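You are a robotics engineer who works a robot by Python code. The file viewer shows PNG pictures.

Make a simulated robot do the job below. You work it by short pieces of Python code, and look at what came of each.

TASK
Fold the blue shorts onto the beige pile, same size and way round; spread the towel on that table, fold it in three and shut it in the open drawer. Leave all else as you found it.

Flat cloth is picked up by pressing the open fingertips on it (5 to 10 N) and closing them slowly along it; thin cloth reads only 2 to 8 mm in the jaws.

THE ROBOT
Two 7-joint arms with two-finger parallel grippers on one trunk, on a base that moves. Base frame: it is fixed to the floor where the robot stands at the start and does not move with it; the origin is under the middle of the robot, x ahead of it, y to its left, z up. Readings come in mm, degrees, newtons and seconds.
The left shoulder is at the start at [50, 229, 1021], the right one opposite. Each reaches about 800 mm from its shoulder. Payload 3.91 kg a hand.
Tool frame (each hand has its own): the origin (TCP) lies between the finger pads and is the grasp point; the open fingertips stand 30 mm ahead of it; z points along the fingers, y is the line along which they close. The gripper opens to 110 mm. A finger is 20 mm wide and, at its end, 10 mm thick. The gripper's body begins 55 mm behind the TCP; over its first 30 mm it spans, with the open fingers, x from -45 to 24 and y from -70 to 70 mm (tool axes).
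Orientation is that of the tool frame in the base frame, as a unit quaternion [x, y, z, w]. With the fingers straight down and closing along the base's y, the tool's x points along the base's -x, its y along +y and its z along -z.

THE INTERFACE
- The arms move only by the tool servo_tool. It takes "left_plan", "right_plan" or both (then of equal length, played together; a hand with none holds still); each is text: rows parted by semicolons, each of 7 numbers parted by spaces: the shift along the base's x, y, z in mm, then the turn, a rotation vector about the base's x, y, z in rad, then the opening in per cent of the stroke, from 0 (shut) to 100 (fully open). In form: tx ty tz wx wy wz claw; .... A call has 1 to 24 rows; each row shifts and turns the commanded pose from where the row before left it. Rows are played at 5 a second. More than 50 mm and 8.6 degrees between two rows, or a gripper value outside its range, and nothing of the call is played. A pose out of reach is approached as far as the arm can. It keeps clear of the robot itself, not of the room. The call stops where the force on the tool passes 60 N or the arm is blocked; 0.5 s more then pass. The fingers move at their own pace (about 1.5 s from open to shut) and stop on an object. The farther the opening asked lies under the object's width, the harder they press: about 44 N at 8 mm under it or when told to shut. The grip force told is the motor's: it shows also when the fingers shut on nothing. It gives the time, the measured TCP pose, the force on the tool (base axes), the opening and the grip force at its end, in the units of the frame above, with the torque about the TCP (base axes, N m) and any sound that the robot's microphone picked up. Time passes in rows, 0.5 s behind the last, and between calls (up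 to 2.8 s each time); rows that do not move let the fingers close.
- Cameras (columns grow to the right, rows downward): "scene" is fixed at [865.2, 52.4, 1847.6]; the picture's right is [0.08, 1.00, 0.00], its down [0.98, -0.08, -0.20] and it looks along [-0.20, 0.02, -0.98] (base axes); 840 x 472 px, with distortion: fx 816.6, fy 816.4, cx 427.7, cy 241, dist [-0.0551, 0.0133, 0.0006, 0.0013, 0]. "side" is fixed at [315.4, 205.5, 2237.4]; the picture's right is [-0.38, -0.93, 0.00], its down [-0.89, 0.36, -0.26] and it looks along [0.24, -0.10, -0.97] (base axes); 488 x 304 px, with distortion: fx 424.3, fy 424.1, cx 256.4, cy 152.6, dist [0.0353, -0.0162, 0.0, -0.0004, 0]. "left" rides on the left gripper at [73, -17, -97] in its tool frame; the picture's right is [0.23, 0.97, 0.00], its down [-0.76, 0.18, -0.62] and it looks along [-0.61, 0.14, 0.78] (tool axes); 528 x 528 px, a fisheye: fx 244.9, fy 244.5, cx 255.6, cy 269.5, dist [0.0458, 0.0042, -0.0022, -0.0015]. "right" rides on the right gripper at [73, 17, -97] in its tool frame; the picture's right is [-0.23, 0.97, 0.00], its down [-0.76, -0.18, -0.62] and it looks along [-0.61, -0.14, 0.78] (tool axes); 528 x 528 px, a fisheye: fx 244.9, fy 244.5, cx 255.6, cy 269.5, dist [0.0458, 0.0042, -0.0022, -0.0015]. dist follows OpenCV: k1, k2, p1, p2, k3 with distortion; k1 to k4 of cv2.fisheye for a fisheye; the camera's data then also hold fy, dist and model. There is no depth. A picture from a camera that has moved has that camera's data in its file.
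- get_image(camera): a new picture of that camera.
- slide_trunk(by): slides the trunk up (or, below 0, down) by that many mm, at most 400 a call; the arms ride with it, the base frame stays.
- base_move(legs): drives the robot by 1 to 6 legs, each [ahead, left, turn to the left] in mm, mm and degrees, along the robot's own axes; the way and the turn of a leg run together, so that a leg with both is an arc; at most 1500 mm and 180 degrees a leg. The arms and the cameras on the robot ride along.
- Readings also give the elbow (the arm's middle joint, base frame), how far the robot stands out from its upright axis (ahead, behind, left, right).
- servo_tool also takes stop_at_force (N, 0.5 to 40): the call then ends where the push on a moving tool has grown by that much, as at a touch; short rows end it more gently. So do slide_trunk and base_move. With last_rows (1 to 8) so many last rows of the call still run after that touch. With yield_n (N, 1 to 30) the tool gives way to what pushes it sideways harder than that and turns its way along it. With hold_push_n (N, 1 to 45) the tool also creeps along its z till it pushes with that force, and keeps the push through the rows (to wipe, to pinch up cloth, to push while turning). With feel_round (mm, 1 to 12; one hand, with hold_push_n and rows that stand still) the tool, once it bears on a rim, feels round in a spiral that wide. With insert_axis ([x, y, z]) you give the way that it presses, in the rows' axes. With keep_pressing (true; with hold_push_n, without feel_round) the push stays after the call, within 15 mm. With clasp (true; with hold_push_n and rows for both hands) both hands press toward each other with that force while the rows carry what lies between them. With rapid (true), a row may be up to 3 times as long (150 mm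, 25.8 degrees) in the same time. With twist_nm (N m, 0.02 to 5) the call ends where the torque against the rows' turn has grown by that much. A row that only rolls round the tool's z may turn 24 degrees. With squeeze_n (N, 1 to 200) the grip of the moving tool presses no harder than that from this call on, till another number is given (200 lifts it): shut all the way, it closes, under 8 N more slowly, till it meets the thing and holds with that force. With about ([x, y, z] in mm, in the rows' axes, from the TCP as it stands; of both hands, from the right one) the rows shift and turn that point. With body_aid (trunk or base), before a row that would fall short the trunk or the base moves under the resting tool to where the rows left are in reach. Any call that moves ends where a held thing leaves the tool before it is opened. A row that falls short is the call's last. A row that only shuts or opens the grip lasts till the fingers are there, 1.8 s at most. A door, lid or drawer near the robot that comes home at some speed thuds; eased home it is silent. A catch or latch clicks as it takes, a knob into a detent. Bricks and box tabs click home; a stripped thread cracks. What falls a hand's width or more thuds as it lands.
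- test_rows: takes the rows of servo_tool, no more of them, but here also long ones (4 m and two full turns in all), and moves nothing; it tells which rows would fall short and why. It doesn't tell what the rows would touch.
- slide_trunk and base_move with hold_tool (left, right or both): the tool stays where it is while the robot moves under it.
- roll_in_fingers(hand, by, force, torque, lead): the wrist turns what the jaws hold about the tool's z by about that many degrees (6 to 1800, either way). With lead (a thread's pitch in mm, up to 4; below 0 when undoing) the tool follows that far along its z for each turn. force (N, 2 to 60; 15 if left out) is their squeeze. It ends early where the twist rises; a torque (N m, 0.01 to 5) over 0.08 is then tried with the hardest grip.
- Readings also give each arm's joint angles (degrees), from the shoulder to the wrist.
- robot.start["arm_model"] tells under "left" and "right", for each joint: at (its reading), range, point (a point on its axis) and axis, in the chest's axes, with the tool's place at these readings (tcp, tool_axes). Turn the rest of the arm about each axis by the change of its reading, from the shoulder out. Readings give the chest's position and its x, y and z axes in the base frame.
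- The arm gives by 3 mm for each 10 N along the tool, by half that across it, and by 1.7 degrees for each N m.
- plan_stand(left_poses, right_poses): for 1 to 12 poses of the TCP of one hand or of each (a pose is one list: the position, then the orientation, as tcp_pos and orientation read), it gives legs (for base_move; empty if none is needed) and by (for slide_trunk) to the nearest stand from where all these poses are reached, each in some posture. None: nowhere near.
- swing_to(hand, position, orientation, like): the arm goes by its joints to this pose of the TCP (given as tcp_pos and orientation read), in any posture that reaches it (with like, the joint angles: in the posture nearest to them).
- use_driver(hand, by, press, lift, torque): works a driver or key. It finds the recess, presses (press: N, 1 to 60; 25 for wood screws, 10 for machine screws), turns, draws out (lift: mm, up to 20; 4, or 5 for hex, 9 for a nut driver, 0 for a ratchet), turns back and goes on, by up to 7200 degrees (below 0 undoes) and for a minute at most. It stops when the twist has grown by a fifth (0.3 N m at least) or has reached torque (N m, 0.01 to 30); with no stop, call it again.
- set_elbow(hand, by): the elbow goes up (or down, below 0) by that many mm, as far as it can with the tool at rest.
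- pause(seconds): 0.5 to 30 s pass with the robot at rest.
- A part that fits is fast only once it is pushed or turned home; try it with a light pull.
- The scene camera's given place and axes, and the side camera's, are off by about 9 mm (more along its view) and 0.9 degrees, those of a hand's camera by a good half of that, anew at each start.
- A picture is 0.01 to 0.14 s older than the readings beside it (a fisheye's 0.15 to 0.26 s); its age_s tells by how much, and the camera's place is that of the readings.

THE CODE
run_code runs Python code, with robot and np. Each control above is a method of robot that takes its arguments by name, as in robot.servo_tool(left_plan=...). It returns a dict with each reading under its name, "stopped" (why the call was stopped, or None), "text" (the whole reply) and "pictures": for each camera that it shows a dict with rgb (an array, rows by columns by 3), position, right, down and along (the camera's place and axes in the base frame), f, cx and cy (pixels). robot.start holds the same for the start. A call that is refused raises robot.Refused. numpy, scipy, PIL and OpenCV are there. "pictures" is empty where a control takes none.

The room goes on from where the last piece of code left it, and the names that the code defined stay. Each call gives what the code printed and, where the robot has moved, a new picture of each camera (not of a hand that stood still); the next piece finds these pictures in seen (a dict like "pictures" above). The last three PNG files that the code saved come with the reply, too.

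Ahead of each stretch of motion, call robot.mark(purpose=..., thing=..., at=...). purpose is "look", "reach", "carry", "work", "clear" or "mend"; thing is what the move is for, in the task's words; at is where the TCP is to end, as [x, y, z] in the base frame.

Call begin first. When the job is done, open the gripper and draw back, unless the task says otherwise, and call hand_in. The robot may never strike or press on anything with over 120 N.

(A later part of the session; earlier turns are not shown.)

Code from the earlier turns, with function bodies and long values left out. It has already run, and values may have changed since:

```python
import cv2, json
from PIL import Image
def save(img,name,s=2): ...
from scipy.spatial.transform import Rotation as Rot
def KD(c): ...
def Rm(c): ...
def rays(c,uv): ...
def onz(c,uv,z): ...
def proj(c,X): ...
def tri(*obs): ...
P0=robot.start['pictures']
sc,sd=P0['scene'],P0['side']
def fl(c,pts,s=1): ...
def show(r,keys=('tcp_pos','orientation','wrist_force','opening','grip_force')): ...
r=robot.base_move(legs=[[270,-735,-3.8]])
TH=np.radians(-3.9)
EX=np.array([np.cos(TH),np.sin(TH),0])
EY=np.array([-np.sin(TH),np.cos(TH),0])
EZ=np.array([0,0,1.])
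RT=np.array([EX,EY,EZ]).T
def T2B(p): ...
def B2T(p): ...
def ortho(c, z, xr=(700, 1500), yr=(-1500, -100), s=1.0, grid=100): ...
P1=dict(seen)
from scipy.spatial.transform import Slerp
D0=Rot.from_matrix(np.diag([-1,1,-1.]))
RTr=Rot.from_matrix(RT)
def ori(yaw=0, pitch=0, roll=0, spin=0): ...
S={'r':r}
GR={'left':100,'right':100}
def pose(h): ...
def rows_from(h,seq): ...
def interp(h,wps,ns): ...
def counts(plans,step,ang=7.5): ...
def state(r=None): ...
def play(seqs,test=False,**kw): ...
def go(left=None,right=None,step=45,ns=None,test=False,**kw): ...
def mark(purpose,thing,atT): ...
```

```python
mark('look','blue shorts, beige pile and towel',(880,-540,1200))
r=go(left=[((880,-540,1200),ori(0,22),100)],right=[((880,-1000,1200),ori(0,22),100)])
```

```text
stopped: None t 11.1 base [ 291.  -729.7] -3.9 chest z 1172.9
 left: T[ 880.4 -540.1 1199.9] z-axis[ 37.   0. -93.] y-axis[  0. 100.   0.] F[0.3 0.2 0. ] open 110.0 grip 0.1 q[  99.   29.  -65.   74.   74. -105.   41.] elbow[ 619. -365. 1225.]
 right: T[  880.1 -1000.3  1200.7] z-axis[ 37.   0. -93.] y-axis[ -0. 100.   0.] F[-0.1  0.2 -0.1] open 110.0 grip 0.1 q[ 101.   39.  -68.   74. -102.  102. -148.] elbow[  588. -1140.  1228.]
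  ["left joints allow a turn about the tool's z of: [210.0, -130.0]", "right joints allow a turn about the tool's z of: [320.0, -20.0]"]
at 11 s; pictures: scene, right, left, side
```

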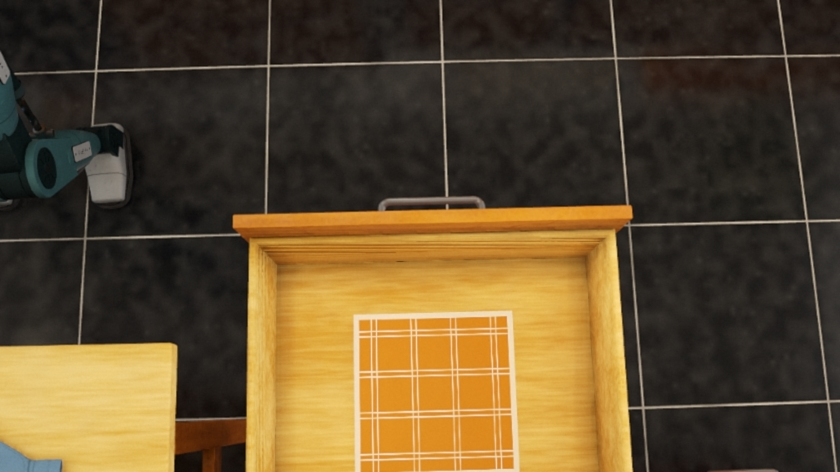

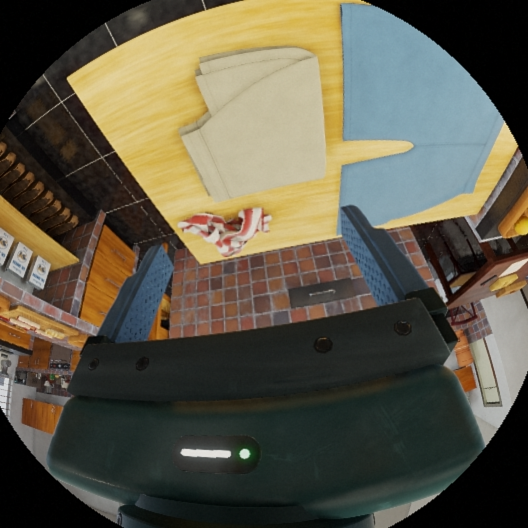

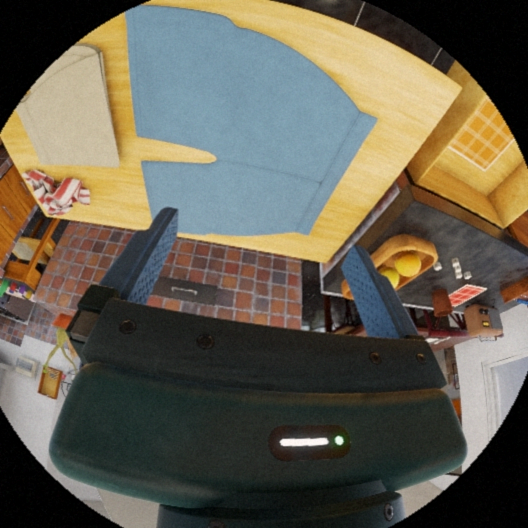

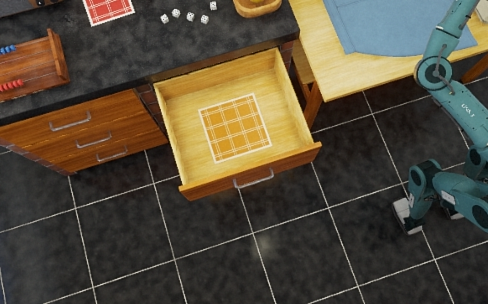

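```python
P2=dict(seen)
save(P2['right']['rgb'],'r.png',2);save(P2['left']['rgb'],'l.png',2)
Image.fromarray(np.vstack([ortho(P2['left'],792,xr=(740,1560)),ortho(P2['right'],792,xr=(740,1560))])).save('o.png')
```

```text
at 11 s; pictures: r.png, l.png, o.png
```

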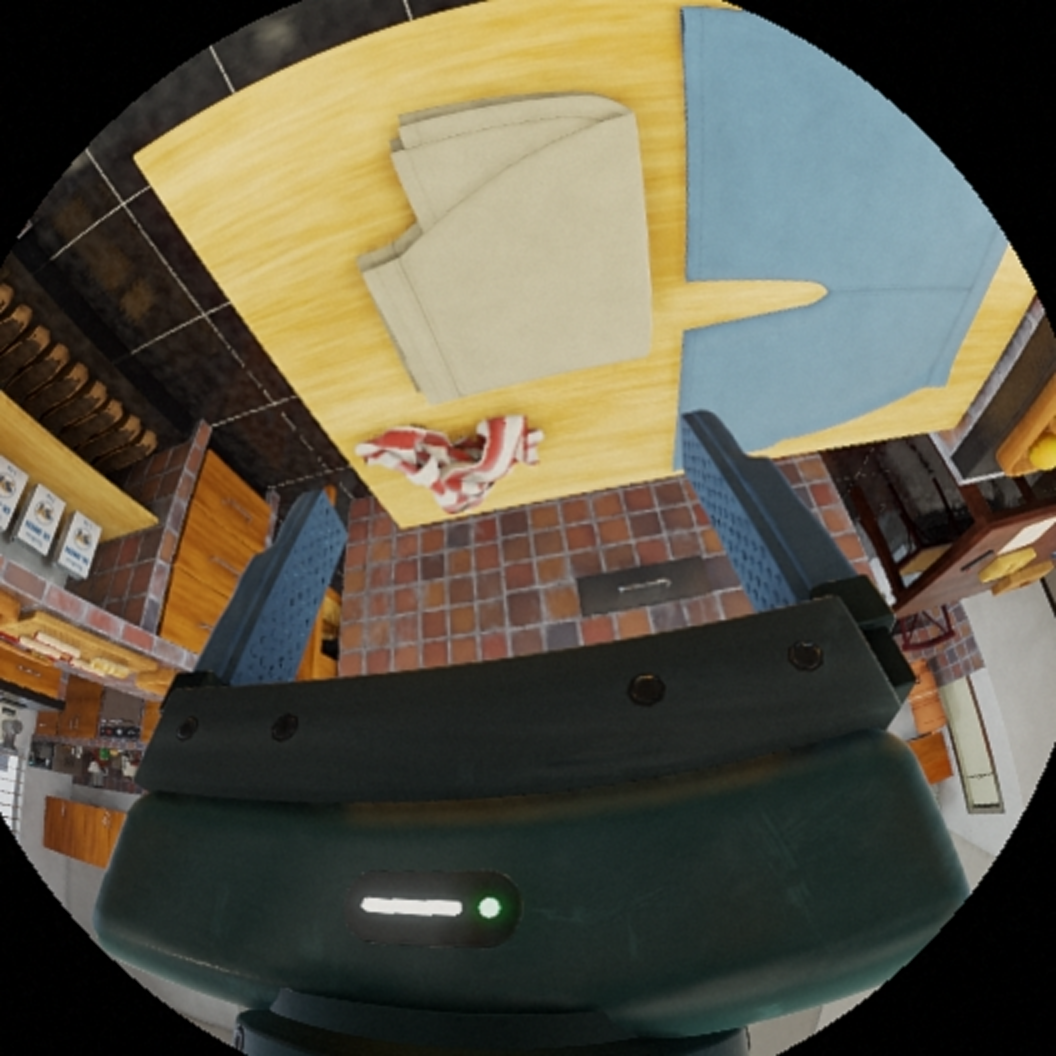

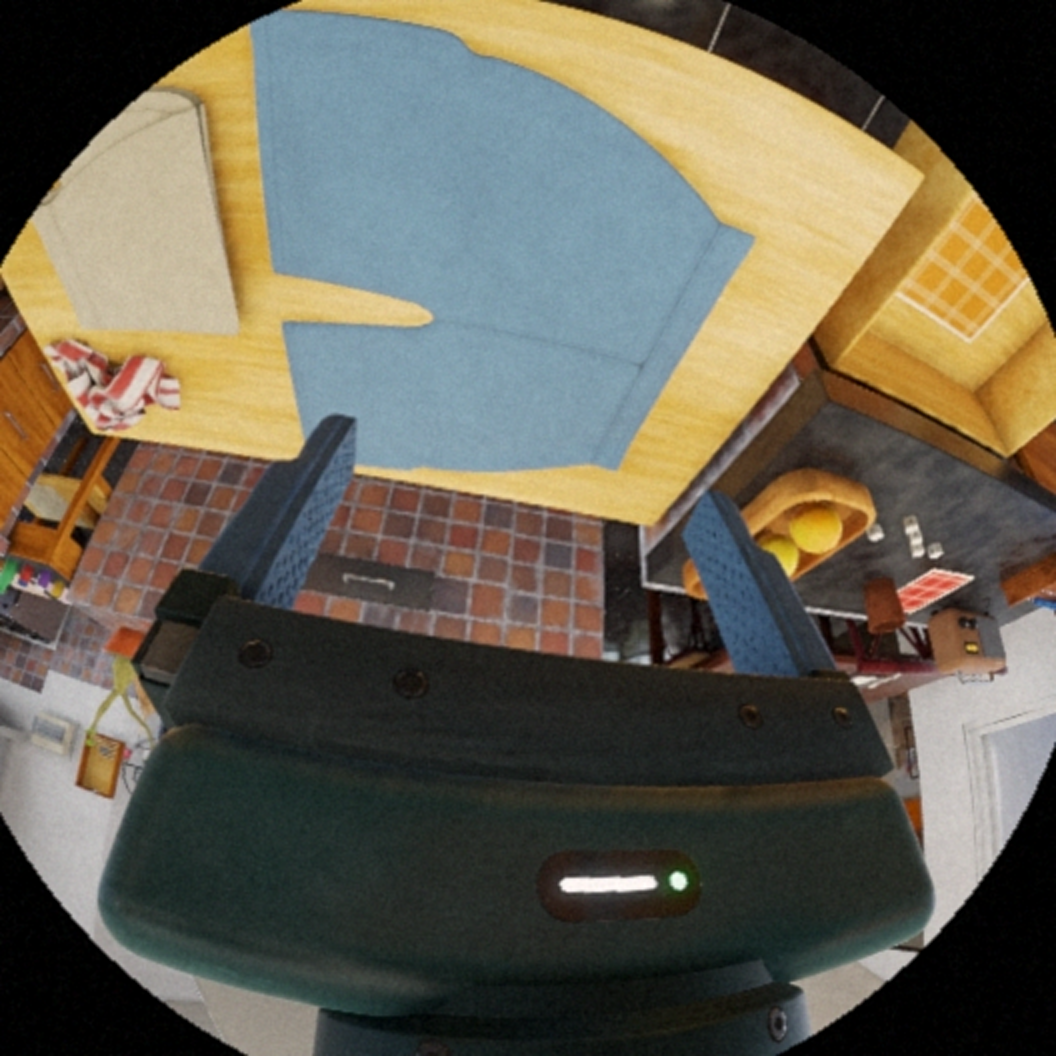

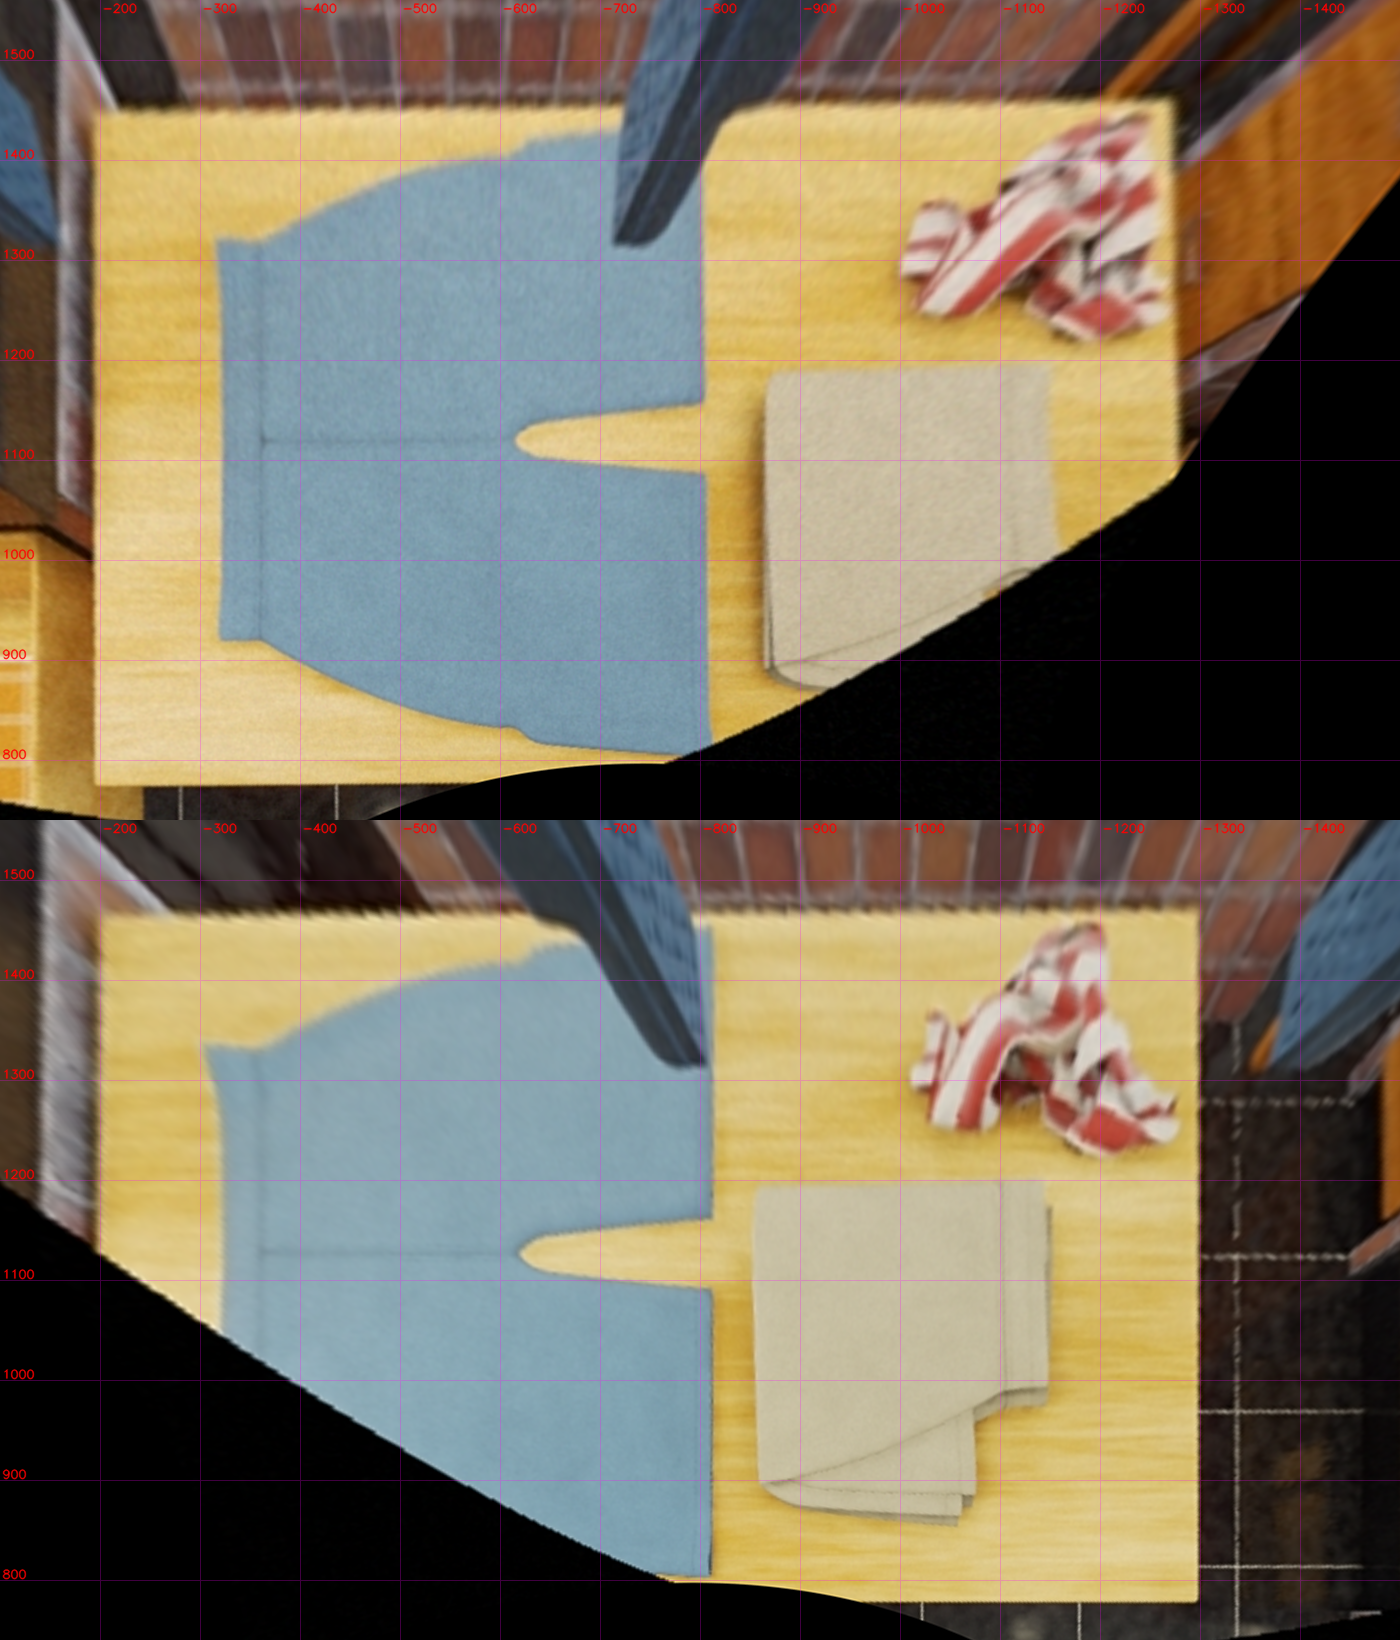

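```python
def triT(*o):
    X,e=tri(*o);return B2T(X).round(1),e
L,R_=P2['left'],P2['right']
def lr(l,r_): return triT((L,np.array(l)/2),(R_,np.array(r_)/2))
for n,l,r_ in [('crotch',(432,318),(828,292)),('near inner hem',(274,273),(688,280)),('far inner hem',(282,322),(683,331)),('near outer hem',(250,24),(681,8)),
  ('far waist',(619,470),(947,385)),('seam/band',(643,365),(978,289)),('pile far-left',(238,333),(648,355)),('pile far-right',(84,330),(431,403)),('pile near-left',(196,106),(634,111)),
  ('table far right',(93,432),(400,529)),('table far left',(652,526),(957,428)),('oven handle',(368,580),(644,585))]:
    print(n,lr(l,r_))
def crop(c,x0,y0,x1,y1,s):
    return cv2.resize(np.ascontiguousarray(c['rgb'][y0:y1,x0:x1]),None,fx=s,fy=s,interpolation=cv2.INTER_CUBIC)
Image.fromarray(crop(R_,160,30,350,270,5)).save('a.png')
Image.fromarray(np.hstack([crop(sd,260,130,488,304,4),crop(P2['side'],340,100,488,274,4)])).save('b.png')
Image.fromarray(np.hstack([crop(P1['scene'],0,0,160,230,4),crop(P2['scene'],0,0,160,230,4)])).save('c.png')
for X in (860,880,900):
    d=B2T(rays(P0['right'],[(220,313),(45,325)]));p=B2T(P0['right']['position']);print('shelf',X,p+d*((X-p[0])/d[:,0])[:,None])
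```

```text
crotch (array([1126.4, -615.5,  789.1]), [2.7, 2.7])
near inner hem (array([1092.2, -806.5,  787.7]), [1.0, 1.0])
far inner hem (array([1169.4, -808.1,  782.4]), [1.8, 1.8])
near outer hem (array([ 811.3, -809.7,  794.1]), [5.9, 5.9])
far waist (array([1318.2, -313. ,  799.5]), [4.9, 4.9])
seam/band (array([1113.3, -365. ,  806.7]), [4.3, 4.3])
pile far-left (array([1176.2, -860.8,  807.3]), [3.0, 3.0])
pile far-right (array([ 1195.2, -1138.9,   797.2]), [0.6, 0.6])
pile near-left (array([ 891.5, -862.6,  807.2]), [0.9, 0.9])
table far right (array([ 1509.5, -1317.1,   762.3]), [4.7, 4.7])
table far left (array([1467.5, -183.9,  785.9]), [5.7, 5.7])
oven handle (array([2409.5, -790.4,  584.9]), [7.1, 7.1])
shelf 860 [[ 860.  -286.5  538.4]
 [ 860.  -917.5  542.2]]
shelf 880 [[ 880.  -293.9  520.2]
 [ 880.  -955.3  524.2]]
shelf 900 [[ 900.  -301.4  502.1]
 [ 900.  -993.1  506.3]]
at 11 s; pictures: a.png, b.png, c.png
```

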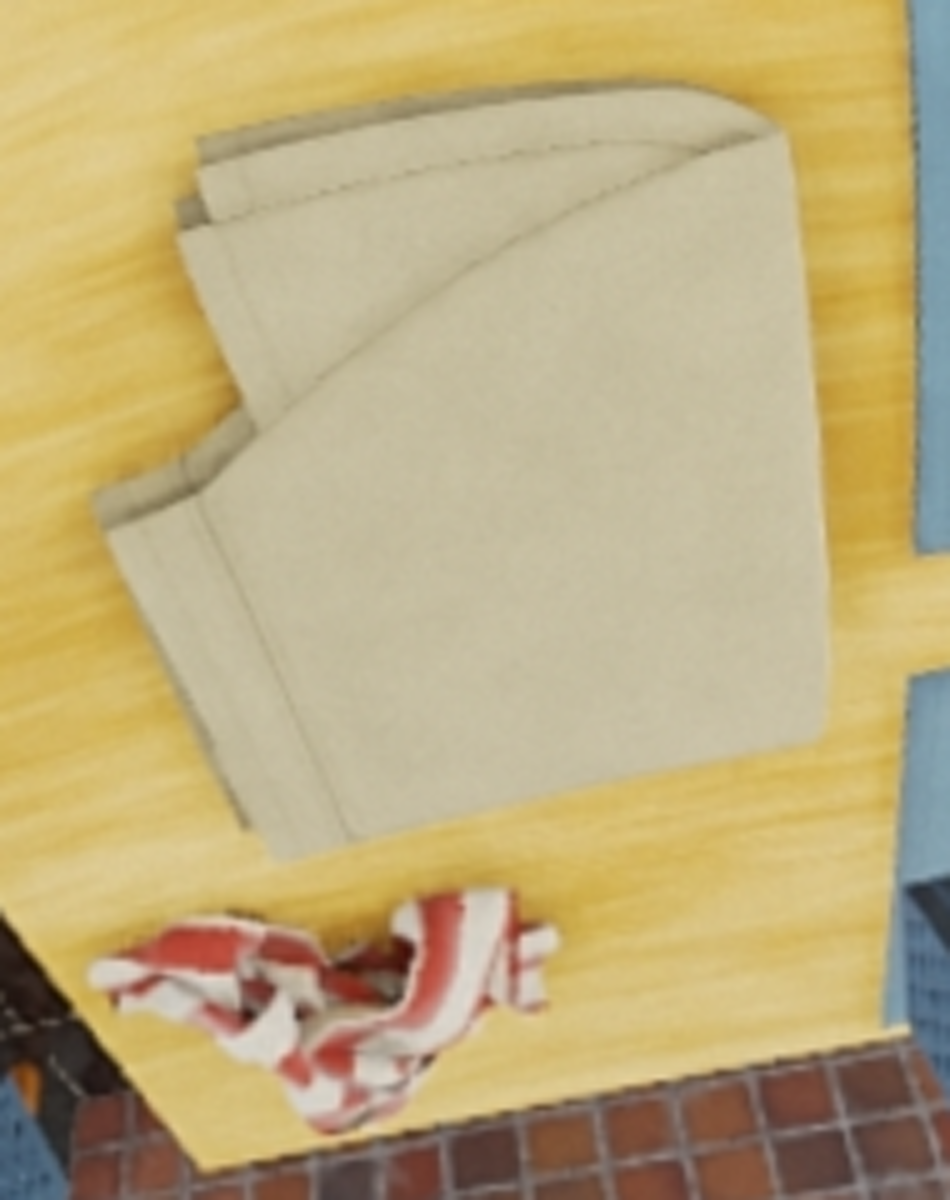

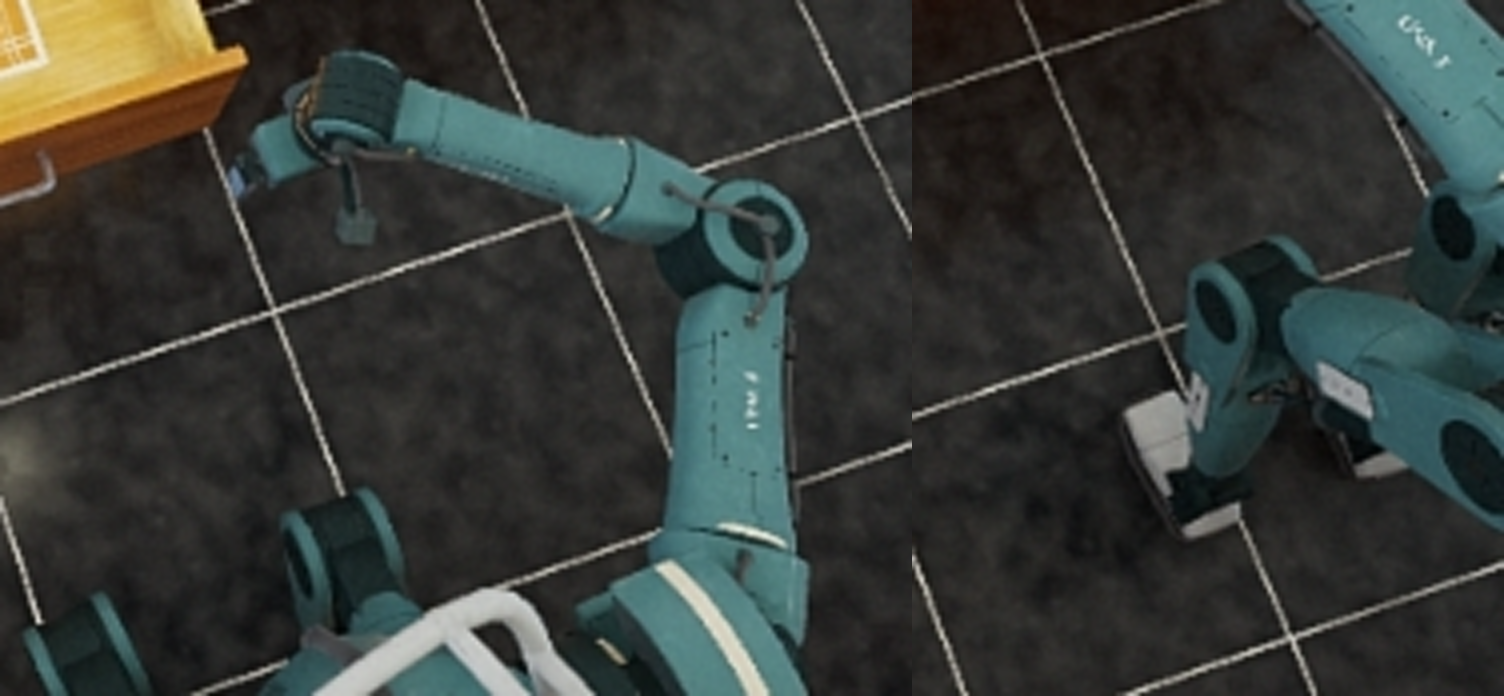

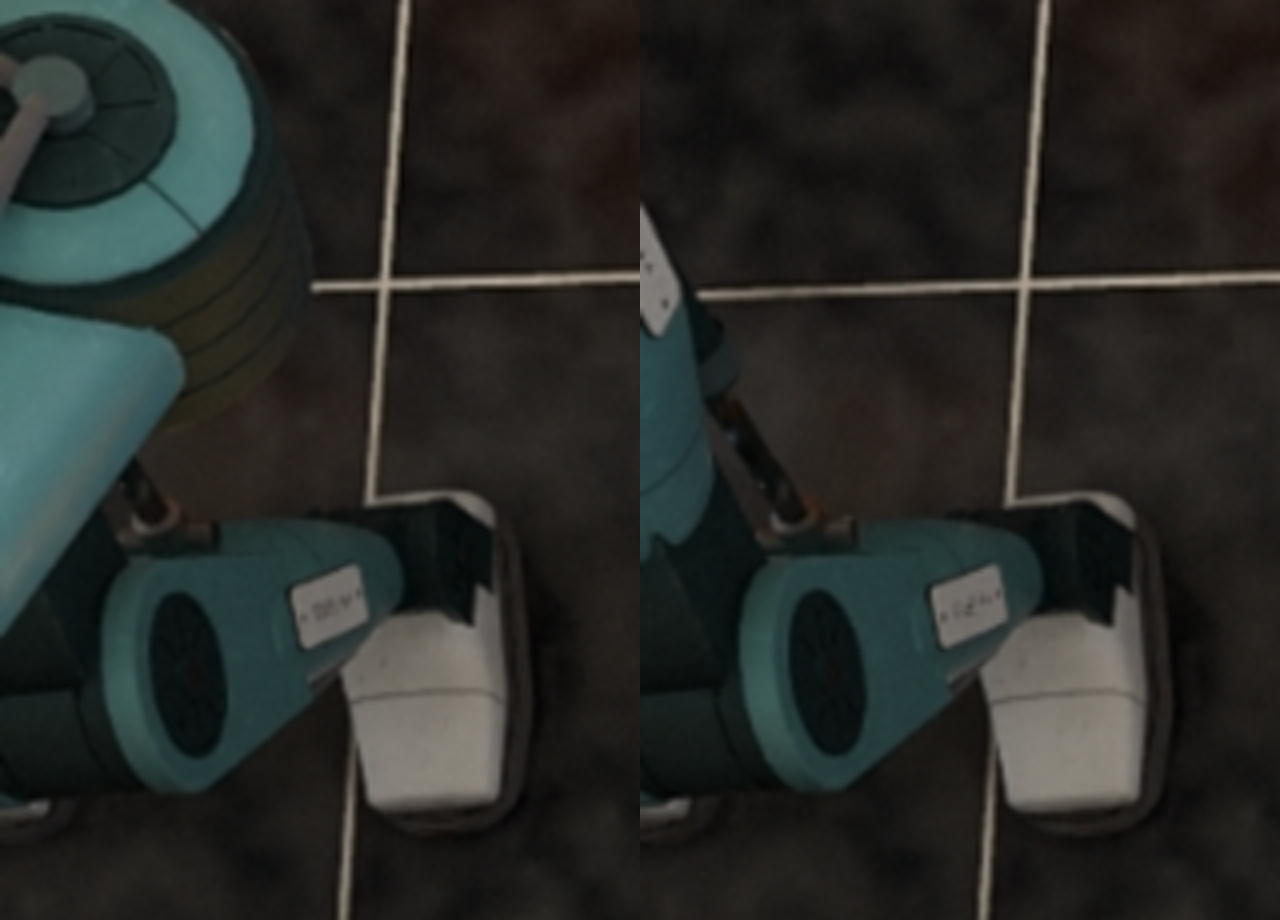

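```python
for z in (700,800,900,1000,1100,1200):
    print(z,onz(sd,[(260+305/4,130+630/4),(260+265/4,130+685/4),(260+500/4,130+590/4),(260+578/4,130+610/4),(260+200/4,130+694/4)],z)[:,:2].round().tolist())
b=B2T([240.7,-747.6,0])
print('knee disc',triT((P2['scene'],(47,168.5)),(P2['side'],(415.7,176.2)))[0]-b)
print('toe',B2T(onz(P2['scene'],[(112,208)],10))-b)
for Yo in (190,210,230):
    d=B2T(rays(P2['side'],[(483,217),(340+(1290-912)/4,100+310/4),(340+(1410-912)/4,100+305/4)]));p=B2T(P2['side']['position']);print('hip',Yo,(p+d*((b[1]+Yo-p[1])/d[:,1])[:,None]-b).round().tolist())
AM=robot.start['arm_model']
def fk(h,q):
    m=AM[h];R=np.eye(3);t=np.zeros(3);pts=[]
    for a,p,ax,qq in zip(m['at'],m['point'],m['axis'],q):
        p=np.array(p);ax=np.array(ax);pts.append(R@p+t)
        Q=Rot.from_rotvec(ax/np.linalg.norm(ax)*np.radians(qq-a)).as_matrix()
        t=t+R@(p-Q@p);R=R@Q
    return R@np.array(m['tcp'])+t,R@np.array(m['tool_axes']).T,pts
for h in ('left','right'):
    p,Rr,pts=fk(h,S['r'][h+'_joint angles']);C=np.array(S['r']['chest axes']);print(h,C@p+np.array(S['r']['chest position']),C.T@p+np.array(S['r']['chest position']),S['r'][h+'_tcp_pos'])
    print([ (e,round(float(np.linalg.norm(fk(h,[70,40,-60,e,0,0,0])[2][5]-np.array(AM[h]['point'][1]))))) for e in (2,10,20,30,45,90,120,144)])
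```

```text
700 [[149.0, -24.0], [121.0, 27.0], [116.0, -194.0], [76.0, -248.0], [135.0, 81.0]]
800 [[160.0, -9.0], [134.0, 39.0], [129.0, -168.0], [92.0, -219.0], [147.0, 89.0]]
900 [[171.0, 6.0], [146.0, 50.0], [142.0, -142.0], [107.0, -189.0], [159.0, 97.0]]
1000 [[181.0, 21.0], [159.0, 62.0], [155.0, -116.0], [123.0, -160.0], [170.0, 106.0]]
1100 [[192.0, 36.0], [172.0, 73.0], [168.0, -90.0], [139.0, -130.0], [182.0, 114.0]]
1200 [[203.0, 51.0], [184.0, 85.0], [181.0, -64.0], [154.0, -101.0], [194.0, 122.0]]
knee disc [151.6 198.8 500.9]
toe [[ 99.4 109.   10. ]]
hip 190 [[-71.0, 190.0, 808.0], [114.0, 190.0, 604.0], [73.0, 190.0, 813.0]]
hip 210 [[-69.0, 210.0, 846.0], [111.0, 210.0, 647.0], [71.0, 210.0, 850.0]]
hip 230 [[-67.0, 230.0, 883.0], [108.0, 230.0, 689.0], [70.0, 230.0, 887.0]]
left [ 815.3 -515.9 1200. ] [ 841.9 -598.2 1199.8] [841.6, -598.7, 1199.9]
[(2, 611), (10, 611), (20, 608), (30, 600), (45, 579), (90, 460), (120, 340), (144, 227)]
right [ 848.1 -976.  1200.1] [  810.1 -1058.4  1200.2] [810.0, -1057.8, 1200.7]
[(2, 611), (10, 611), (20, 608), (30, 600), (45, 579), (90, 460), (120, 340), (144, 227)]
at 11 s; pictures: none, as the robot has not moved
```

```python
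def base_now():
    x,y,h=S['r']['robot x, y, heading'];p=B2T([x,y,0]);return p[0],p[1],h+3.9
def leg_to(X,Y,yaw,frm=None):
    x,y,h=frm or base_now();t=yaw-h;a=np.radians(h+t/2);d=np.array([X-x,Y-y])
    v=np.array([[np.cos(a),np.sin(a)],[-np.sin(a),np.cos(a)]])@d/np.sinc(np.radians(t/2)/np.pi)
    return [round(float(v[0]),1),round(float(v[1]),1),round(float(t),1)]
def drive(*tg,**kw):
    legs=[];f=None
    for t in tg: legs.append(leg_to(*t,frm=f));f=t
    r=robot.base_move(legs=legs,**kw);S['r']=r;print(legs);state(r);return r
def trunk(z,**kw):
    r=robot.slide_trunk(by=float(z-S['r']['chest position'][2]),**kw);S['r']=r;state(r);return r
mark('reach','blue shorts',(1180,-790,1110))
drive((500,-550,14));trunk(1085);
```

```text
[[229.9, 153.3, 14.0]]
stopped: None t 13.4 base [ 500.3 -547.1] 10.0 chest z 1173.3
 left: T[1026.6 -224.6 1199.1] z-axis[ 36.   9. -93.] y-axis[-24.  97.   0.] F[0.2 0.2 0.2] open 110.0 grip 0.1 q[  99.   29.  -65.   75.   74. -105.   41.] elbow[ 731. -117. 1224.]
 right: T[1136.9 -671.1 1200.1] z-axis[ 36.   9. -93.] y-axis[-24.  97.   0.] F[-0.1 -0.1 -0.2] open 110.0 grip 0.1 q[ 101.   39.  -68.   74. -102.  102. -148.] elbow[ 887. -878. 1227.]
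stopped: None t 15.1 base [ 500.6 -546.8] 10.0 chest z 1085.2
 left: T[1026.9 -224.5 1112.3] z-axis[ 36.   9. -93.] y-axis[-24.  97.   0.] F[0.5 0.3 0.2] open 110.0 grip 0.2 q[  99.   29.  -65.   74.   73. -105.   40.] elbow[ 732. -118. 1136.]
 right: T[1136.7 -671.  1112.6] z-axis[ 36.   9. -93.] y-axis[-24.  97.   0.] F[-0.2 -0.4 -0.3] open 110.0 grip 0.0 q[ 101.   39.  -68.   74. -102.  102. -148.] elbow[ 888. -877. 1140.]
at 15 s; pictures: scene, right, left, side
```

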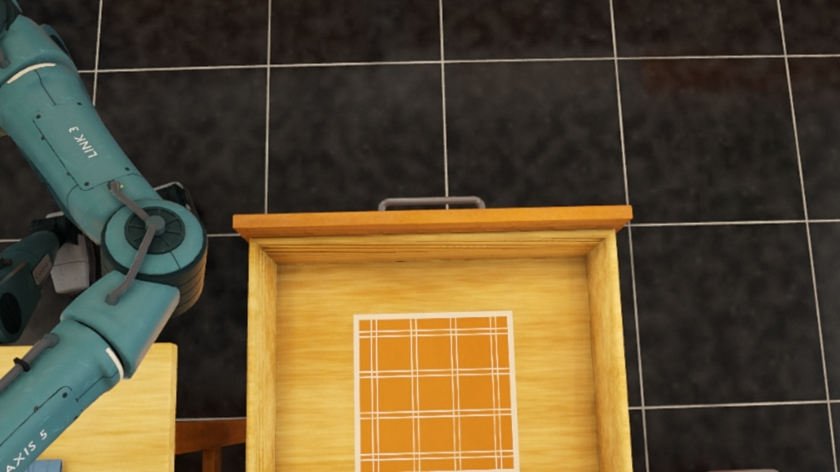

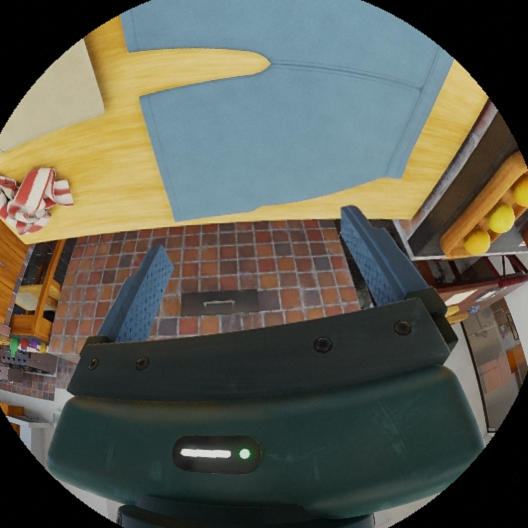

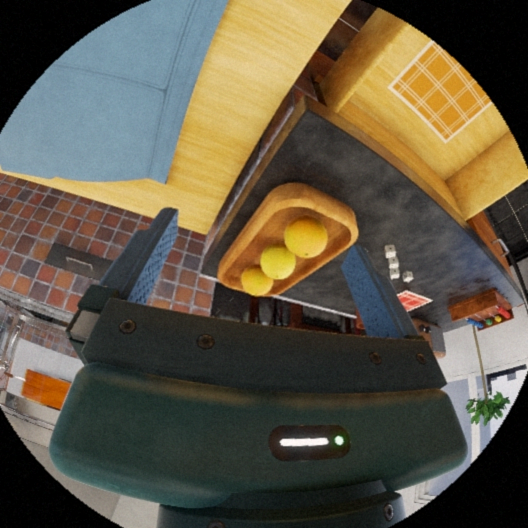

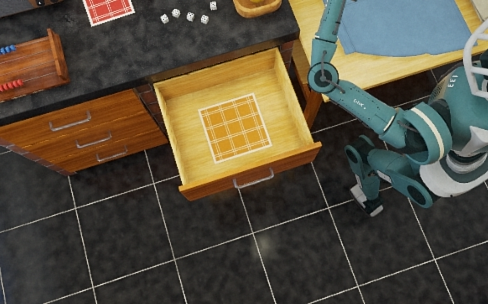

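```python
P3=dict(seen)
im=crop(P3['side'],300,0,488,240,5)
def dot(im,c,ptT,x0,y0,s,col=(255,0,0)):
    uv=(proj(c,T2B(ptT))-[x0,y0]+.5)*s
    for u in uv: cv2.circle(im,(int(u[0]),int(u[1])),3,col,-1)
bx,by,yaw=base_now();a=np.radians(yaw);f=np.array([np.cos(a),np.sin(a),0]);l=np.array([-np.sin(a),np.cos(a),0])
for z,col in ((790,(255,0,0)),(900,(0,255,0)),(1085,(0,0,255))):
    dot(im,P3['side'],[np.array([bx,by,z])+f*d for d in (0,50,100,150,200)],300,0,5,col)
dot(im,P3['side'],[np.array([bx,by,1085])+f*50+l*229],300,0,5,(255,255,0))
Image.fromarray(im).save('a.png')
Image.fromarray(np.hstack([ortho(P3['left'],789,xr=(1000,1520),yr=(-700,-100),s=1.2,grid=50),ortho(P3['right'],789,xr=(1000,1520),yr=(-900,-250),s=1.2,grid=50)])).save('o.png')
print('far waist',triT((P3['left'],(166,183.5)),(P3['right'],(401.5,178.5))))
print('seam/band',triT((P3['left'],(165,93)),(P3['right'],(421,89))))
print('far hem',B2T(onz(P3['right'],[(175.5,221)],789)))
print('crotch',triT((P2['left'],(216,159)),(P2['right'],(414,146)),(P3['right'],(270,63))))
print('inner hem',triT((P2['left'],(141,161)),(P2['right'],(341.5,165.5)),(P3['right'],(139,96))))
print('counter corner',triT((P3['left'],(304,108)),(P2['left'],(414,200)),(P0['side'],(900/3,85/3))))
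```

```text
far waist (array([1313.2, -321.4,  803.2]), [2.8, 2.8])
seam/band (array([1120.4, -365. ,  794.7]), [1.3, 1.3])
far hem [[1451.9 -820.5  789. ]]
crotch (array([1121.5, -619.4,  793.5]), [4.6, 4.1, 5.1])
inner hem (array([1158.5, -811. ,  793.3]), [8.4, 3.5, 7.9])
counter corner (array([1028.3, -180.3,  877.7]), [3.3, 5.2, 8.3])
at 15 s; pictures: a.png, o.png
```

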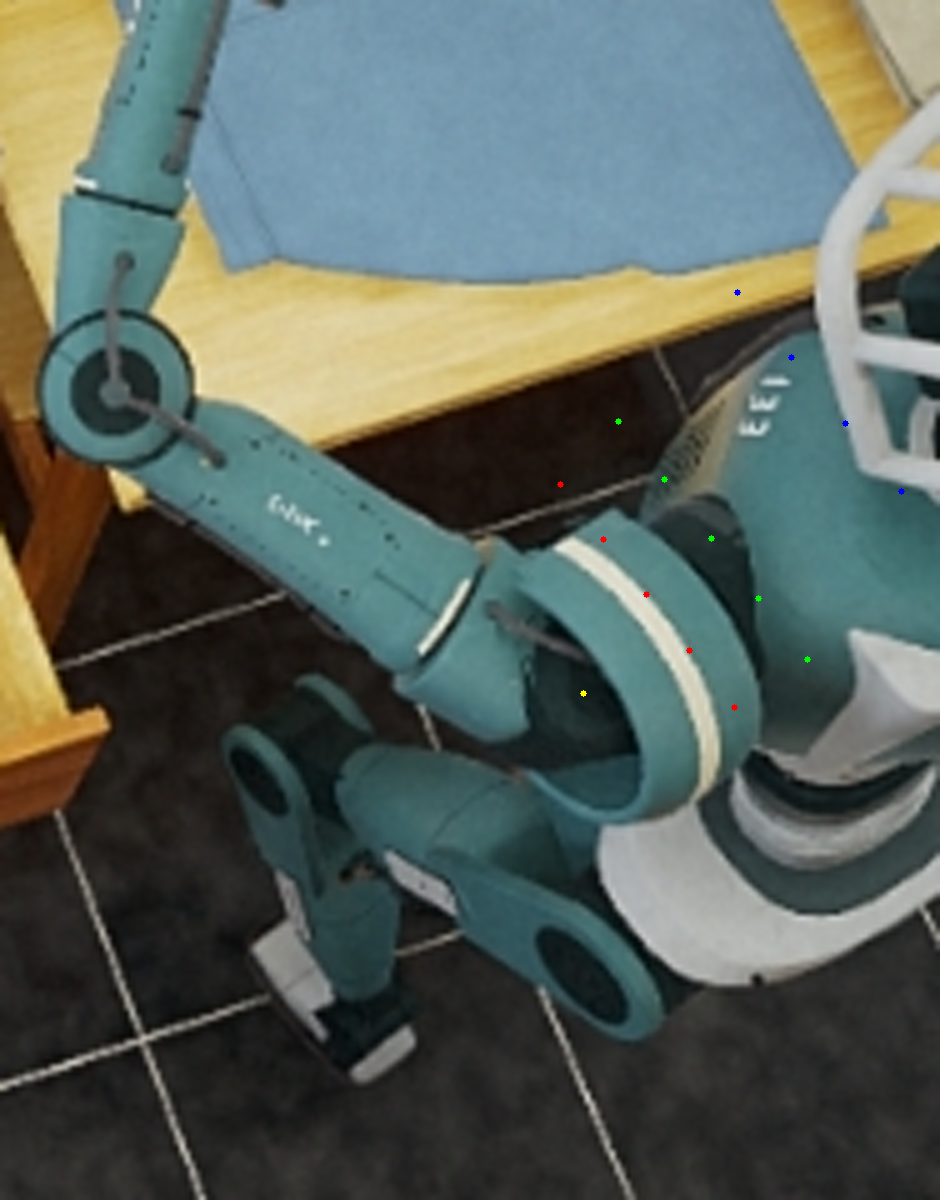

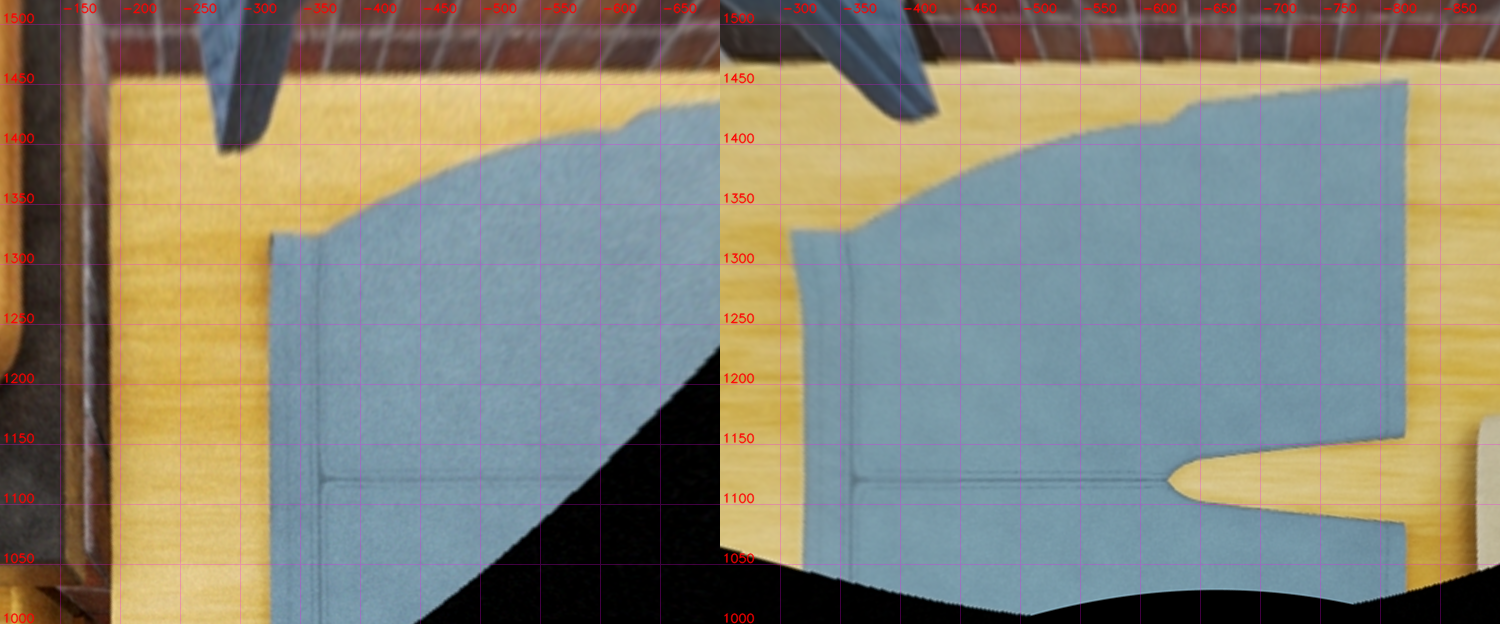

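```python
ZT=790.
def tcp_at(c,R):
    # TCP for the lowest fingertip edge at point c (table frame)
    M=RT.T@R.as_matrix(); sx=M[2,0]
    off=np.array([-10*np.clip(sx/0.15,-1,1),0,30])
    return np.array(c,float)-M@off
mark('reach','blue shorts',(1400,-770,850))
drive((590,-550,14));trunk(1055)
R40=ori(0,40)
go(left=[(tcp_at((1285,-367,ZT+40),R40),R40,55),(tcp_at((1305,-367,ZT-3),R40),R40,55)],right=[(tcp_at((1403,-770,ZT+40),R40),R40,55),(tcp_at((1424,-770,ZT-3),R40),R40,55)],test=True);
```

```text
[[86.0, -24.6, 0.1]]
stopped: None t 16.4 base [ 590.4 -552.2] 10.3 chest z 1085.0
 left: T[1114.9 -227.  1111.1] z-axis[ 36.   9. -93.] y-axis[-24.  97.   0.] F[0.4 0.2 0.1] open 110.0 grip 0.0 q[  99.   29.  -65.   75.   73. -105.   41.] elbow[ 819. -120. 1136.]
 right: T[1226.6 -673.1 1111.5] z-axis[ 36.   9. -93.] y-axis[-25.  97.   0.] F[ 0.2  0.1 -0.1] open 110.0 grip 0.2 q[ 101.   39.  -68.   74. -102.  102. -148.] elbow[ 977. -880. 1139.]
stopped: None t 17.5 base [ 590.9 -552.2] 10.3 chest z 1053.9
 left: T[1114.8 -226.7 1082.2] z-axis[ 36.   9. -93.] y-axis[-24.  97.   0.] F[ 0.3  0.1 -0.1] open 110.0 grip 0.0 q[  99.   29.  -65.   74.   74. -105.   41.] elbow[ 819. -120. 1106.]
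 right: T[1226.3 -673.1 1082.7] z-axis[ 36.   9. -93.] y-axis[-25.  97.  -0.] F[-0.3 -0.1 -0.4] open 110.0 grip 0.1 q[ 101.   39.  -68.   74. -102.  102. -148.] elbow[ 978. -880. 1110.]
every row is in reach
at 17 s; pictures: scene, right, left, side
```

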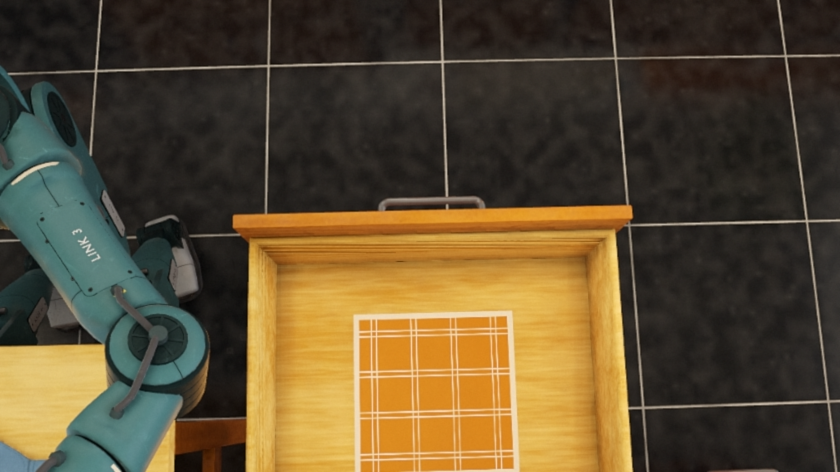

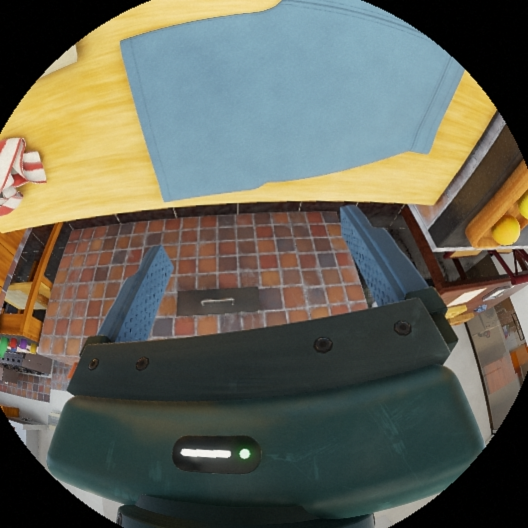

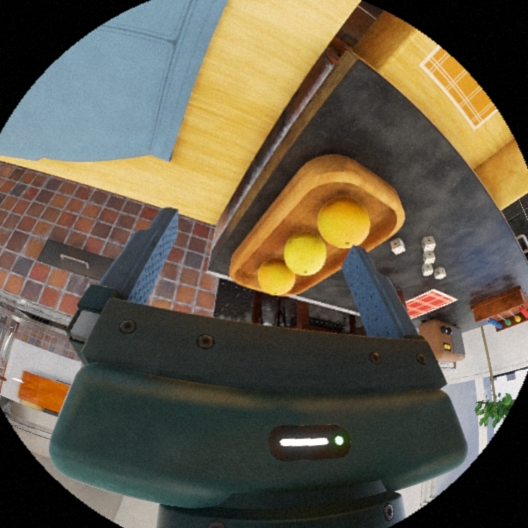

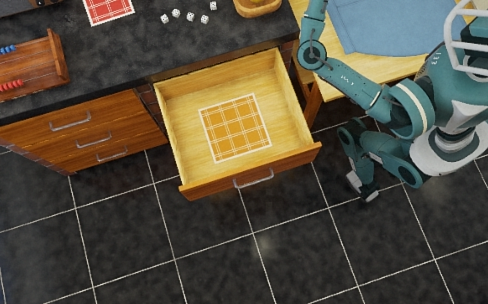

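```python
P4=dict(seen)
print('far hem',triT((P3['right'],(175.5,221)),(P4['right'],(166,202))),B2T(onz(P4['right'],[(166,202)],790)))
print('far waist',triT((P4['left'],(169.5,161)),(P4['right'],(429.5,154))))
mark('reach','blue shorts',tcp_at((1403,-770,ZT+40),R40))
r=go(left=[(tcp_at((1210,-335,ZT+170),R40),ori(5,32),75),(tcp_at((1285,-367,ZT+40),R40),R40,55)],right=[(tcp_at((1335,-730,ZT+170),R40),ori(5,32),75),(tcp_at((1403,-770,ZT+40),R40),R40,55)])
```

```text
far hem (array([1457.5, -821.3,  783.1]), [1.3, 1.3]) [[1450.6 -817.2  790. ]]
far waist (array([1310. , -321.8,  807.5]), [2.3, 2.3])
stopped: None t 19.5 base [ 590.9 -552.2] 10.3 chest z 1053.5
 left: T[1273.3 -367.1  858.3] z-axis[ 64.  -0. -76.] y-axis[  0. 100.   0.] F[0.1 0.1 0.1] open 60.1 grip 0.1 q[ 78.   5. -75.  50.  51. -58.  34.] elbow[ 879. -238.  995.]
 right: T[1391.2 -769.   858.3] z-axis[ 65.   0. -76.] y-axis[ -0. 100.  -0.] F[-0.9  0.   0.1] open 60.3 grip 0.0 q[  78.   37.  -74.   47. -121.   54. -152.] elbow[ 984. -867. 1007.]
  ["left joints allow a turn about the tool's z of: [210.0, -170.0]", "right joints allow a turn about the tool's z of: [340.0, -20.0]"]
at 19 s; pictures: scene, right, left, side
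```

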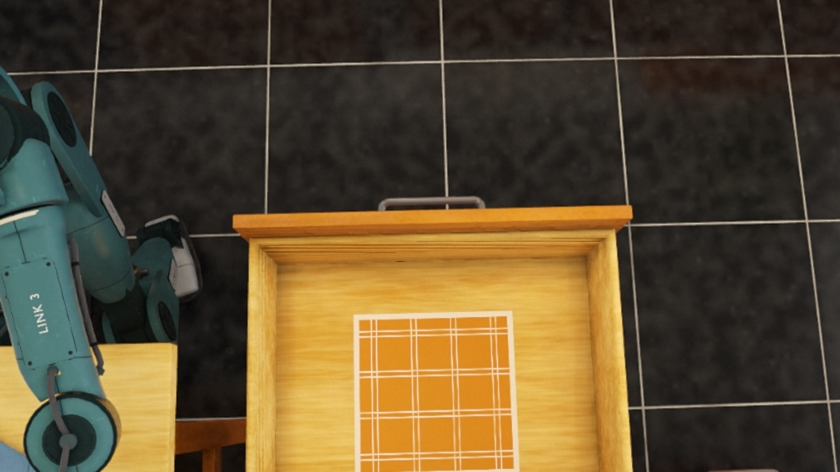

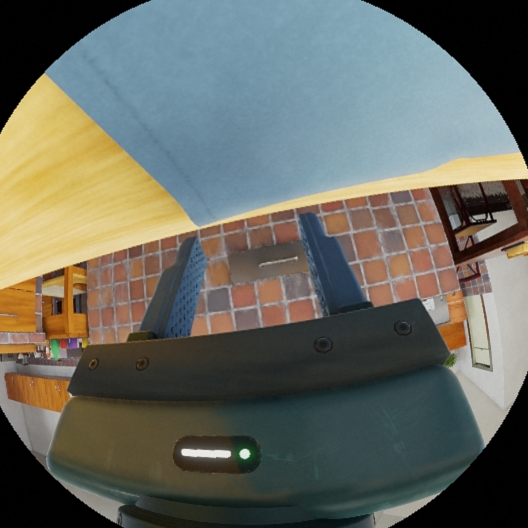

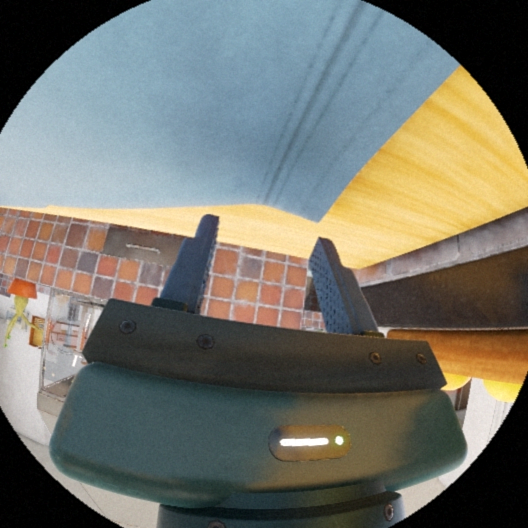

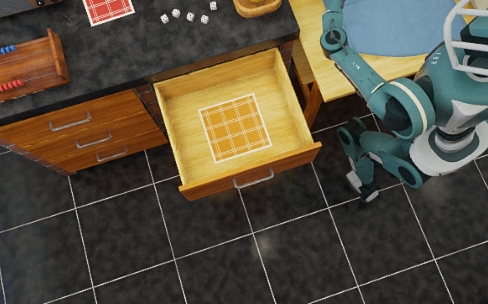

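```python
P5=dict(seen);r5=S['r']
def tipsT(h,r=None):
    r=r or S['r'];R=Rot.from_quat(r[h+'_orientation']);o=r[h+'_opening']/2
    return np.array([B2T(np.array(r[h+'_tcp_pos'])+R.apply([x,s*y,30])) for s in (-1,1) for x,y in ((10,o),(10,o+10),(-10,o))])
ims=[]
for h in ('left','right'):
    im=crop(P5[h],150,170,370,300,6);dot(im,P5[h],tipsT(h),150,170,6);ims.append(im)
Image.fromarray(np.vstack(ims)).save('a.png')
print('far hem',triT((P4['right'],(166,202)),(P5['right'],(198.5,228))))
print('far waist',triT((P4['left'],(169.5,161)),(P5['left'],(319,223))))
print('band end',triT((P4['left'],(150,155)),(P5['left'],(262,204.5))))
```

```text
far hem (array([1425.8, -808.9,  816.2]), [1.7, 1.7])
far waist (array([1303.6, -322. ,  812.8]), [1.1, 1.1])
band end (array([1314.3, -361.5,  802.6]), [2.3, 2.3])
at 19 s; pictures: a.png
```

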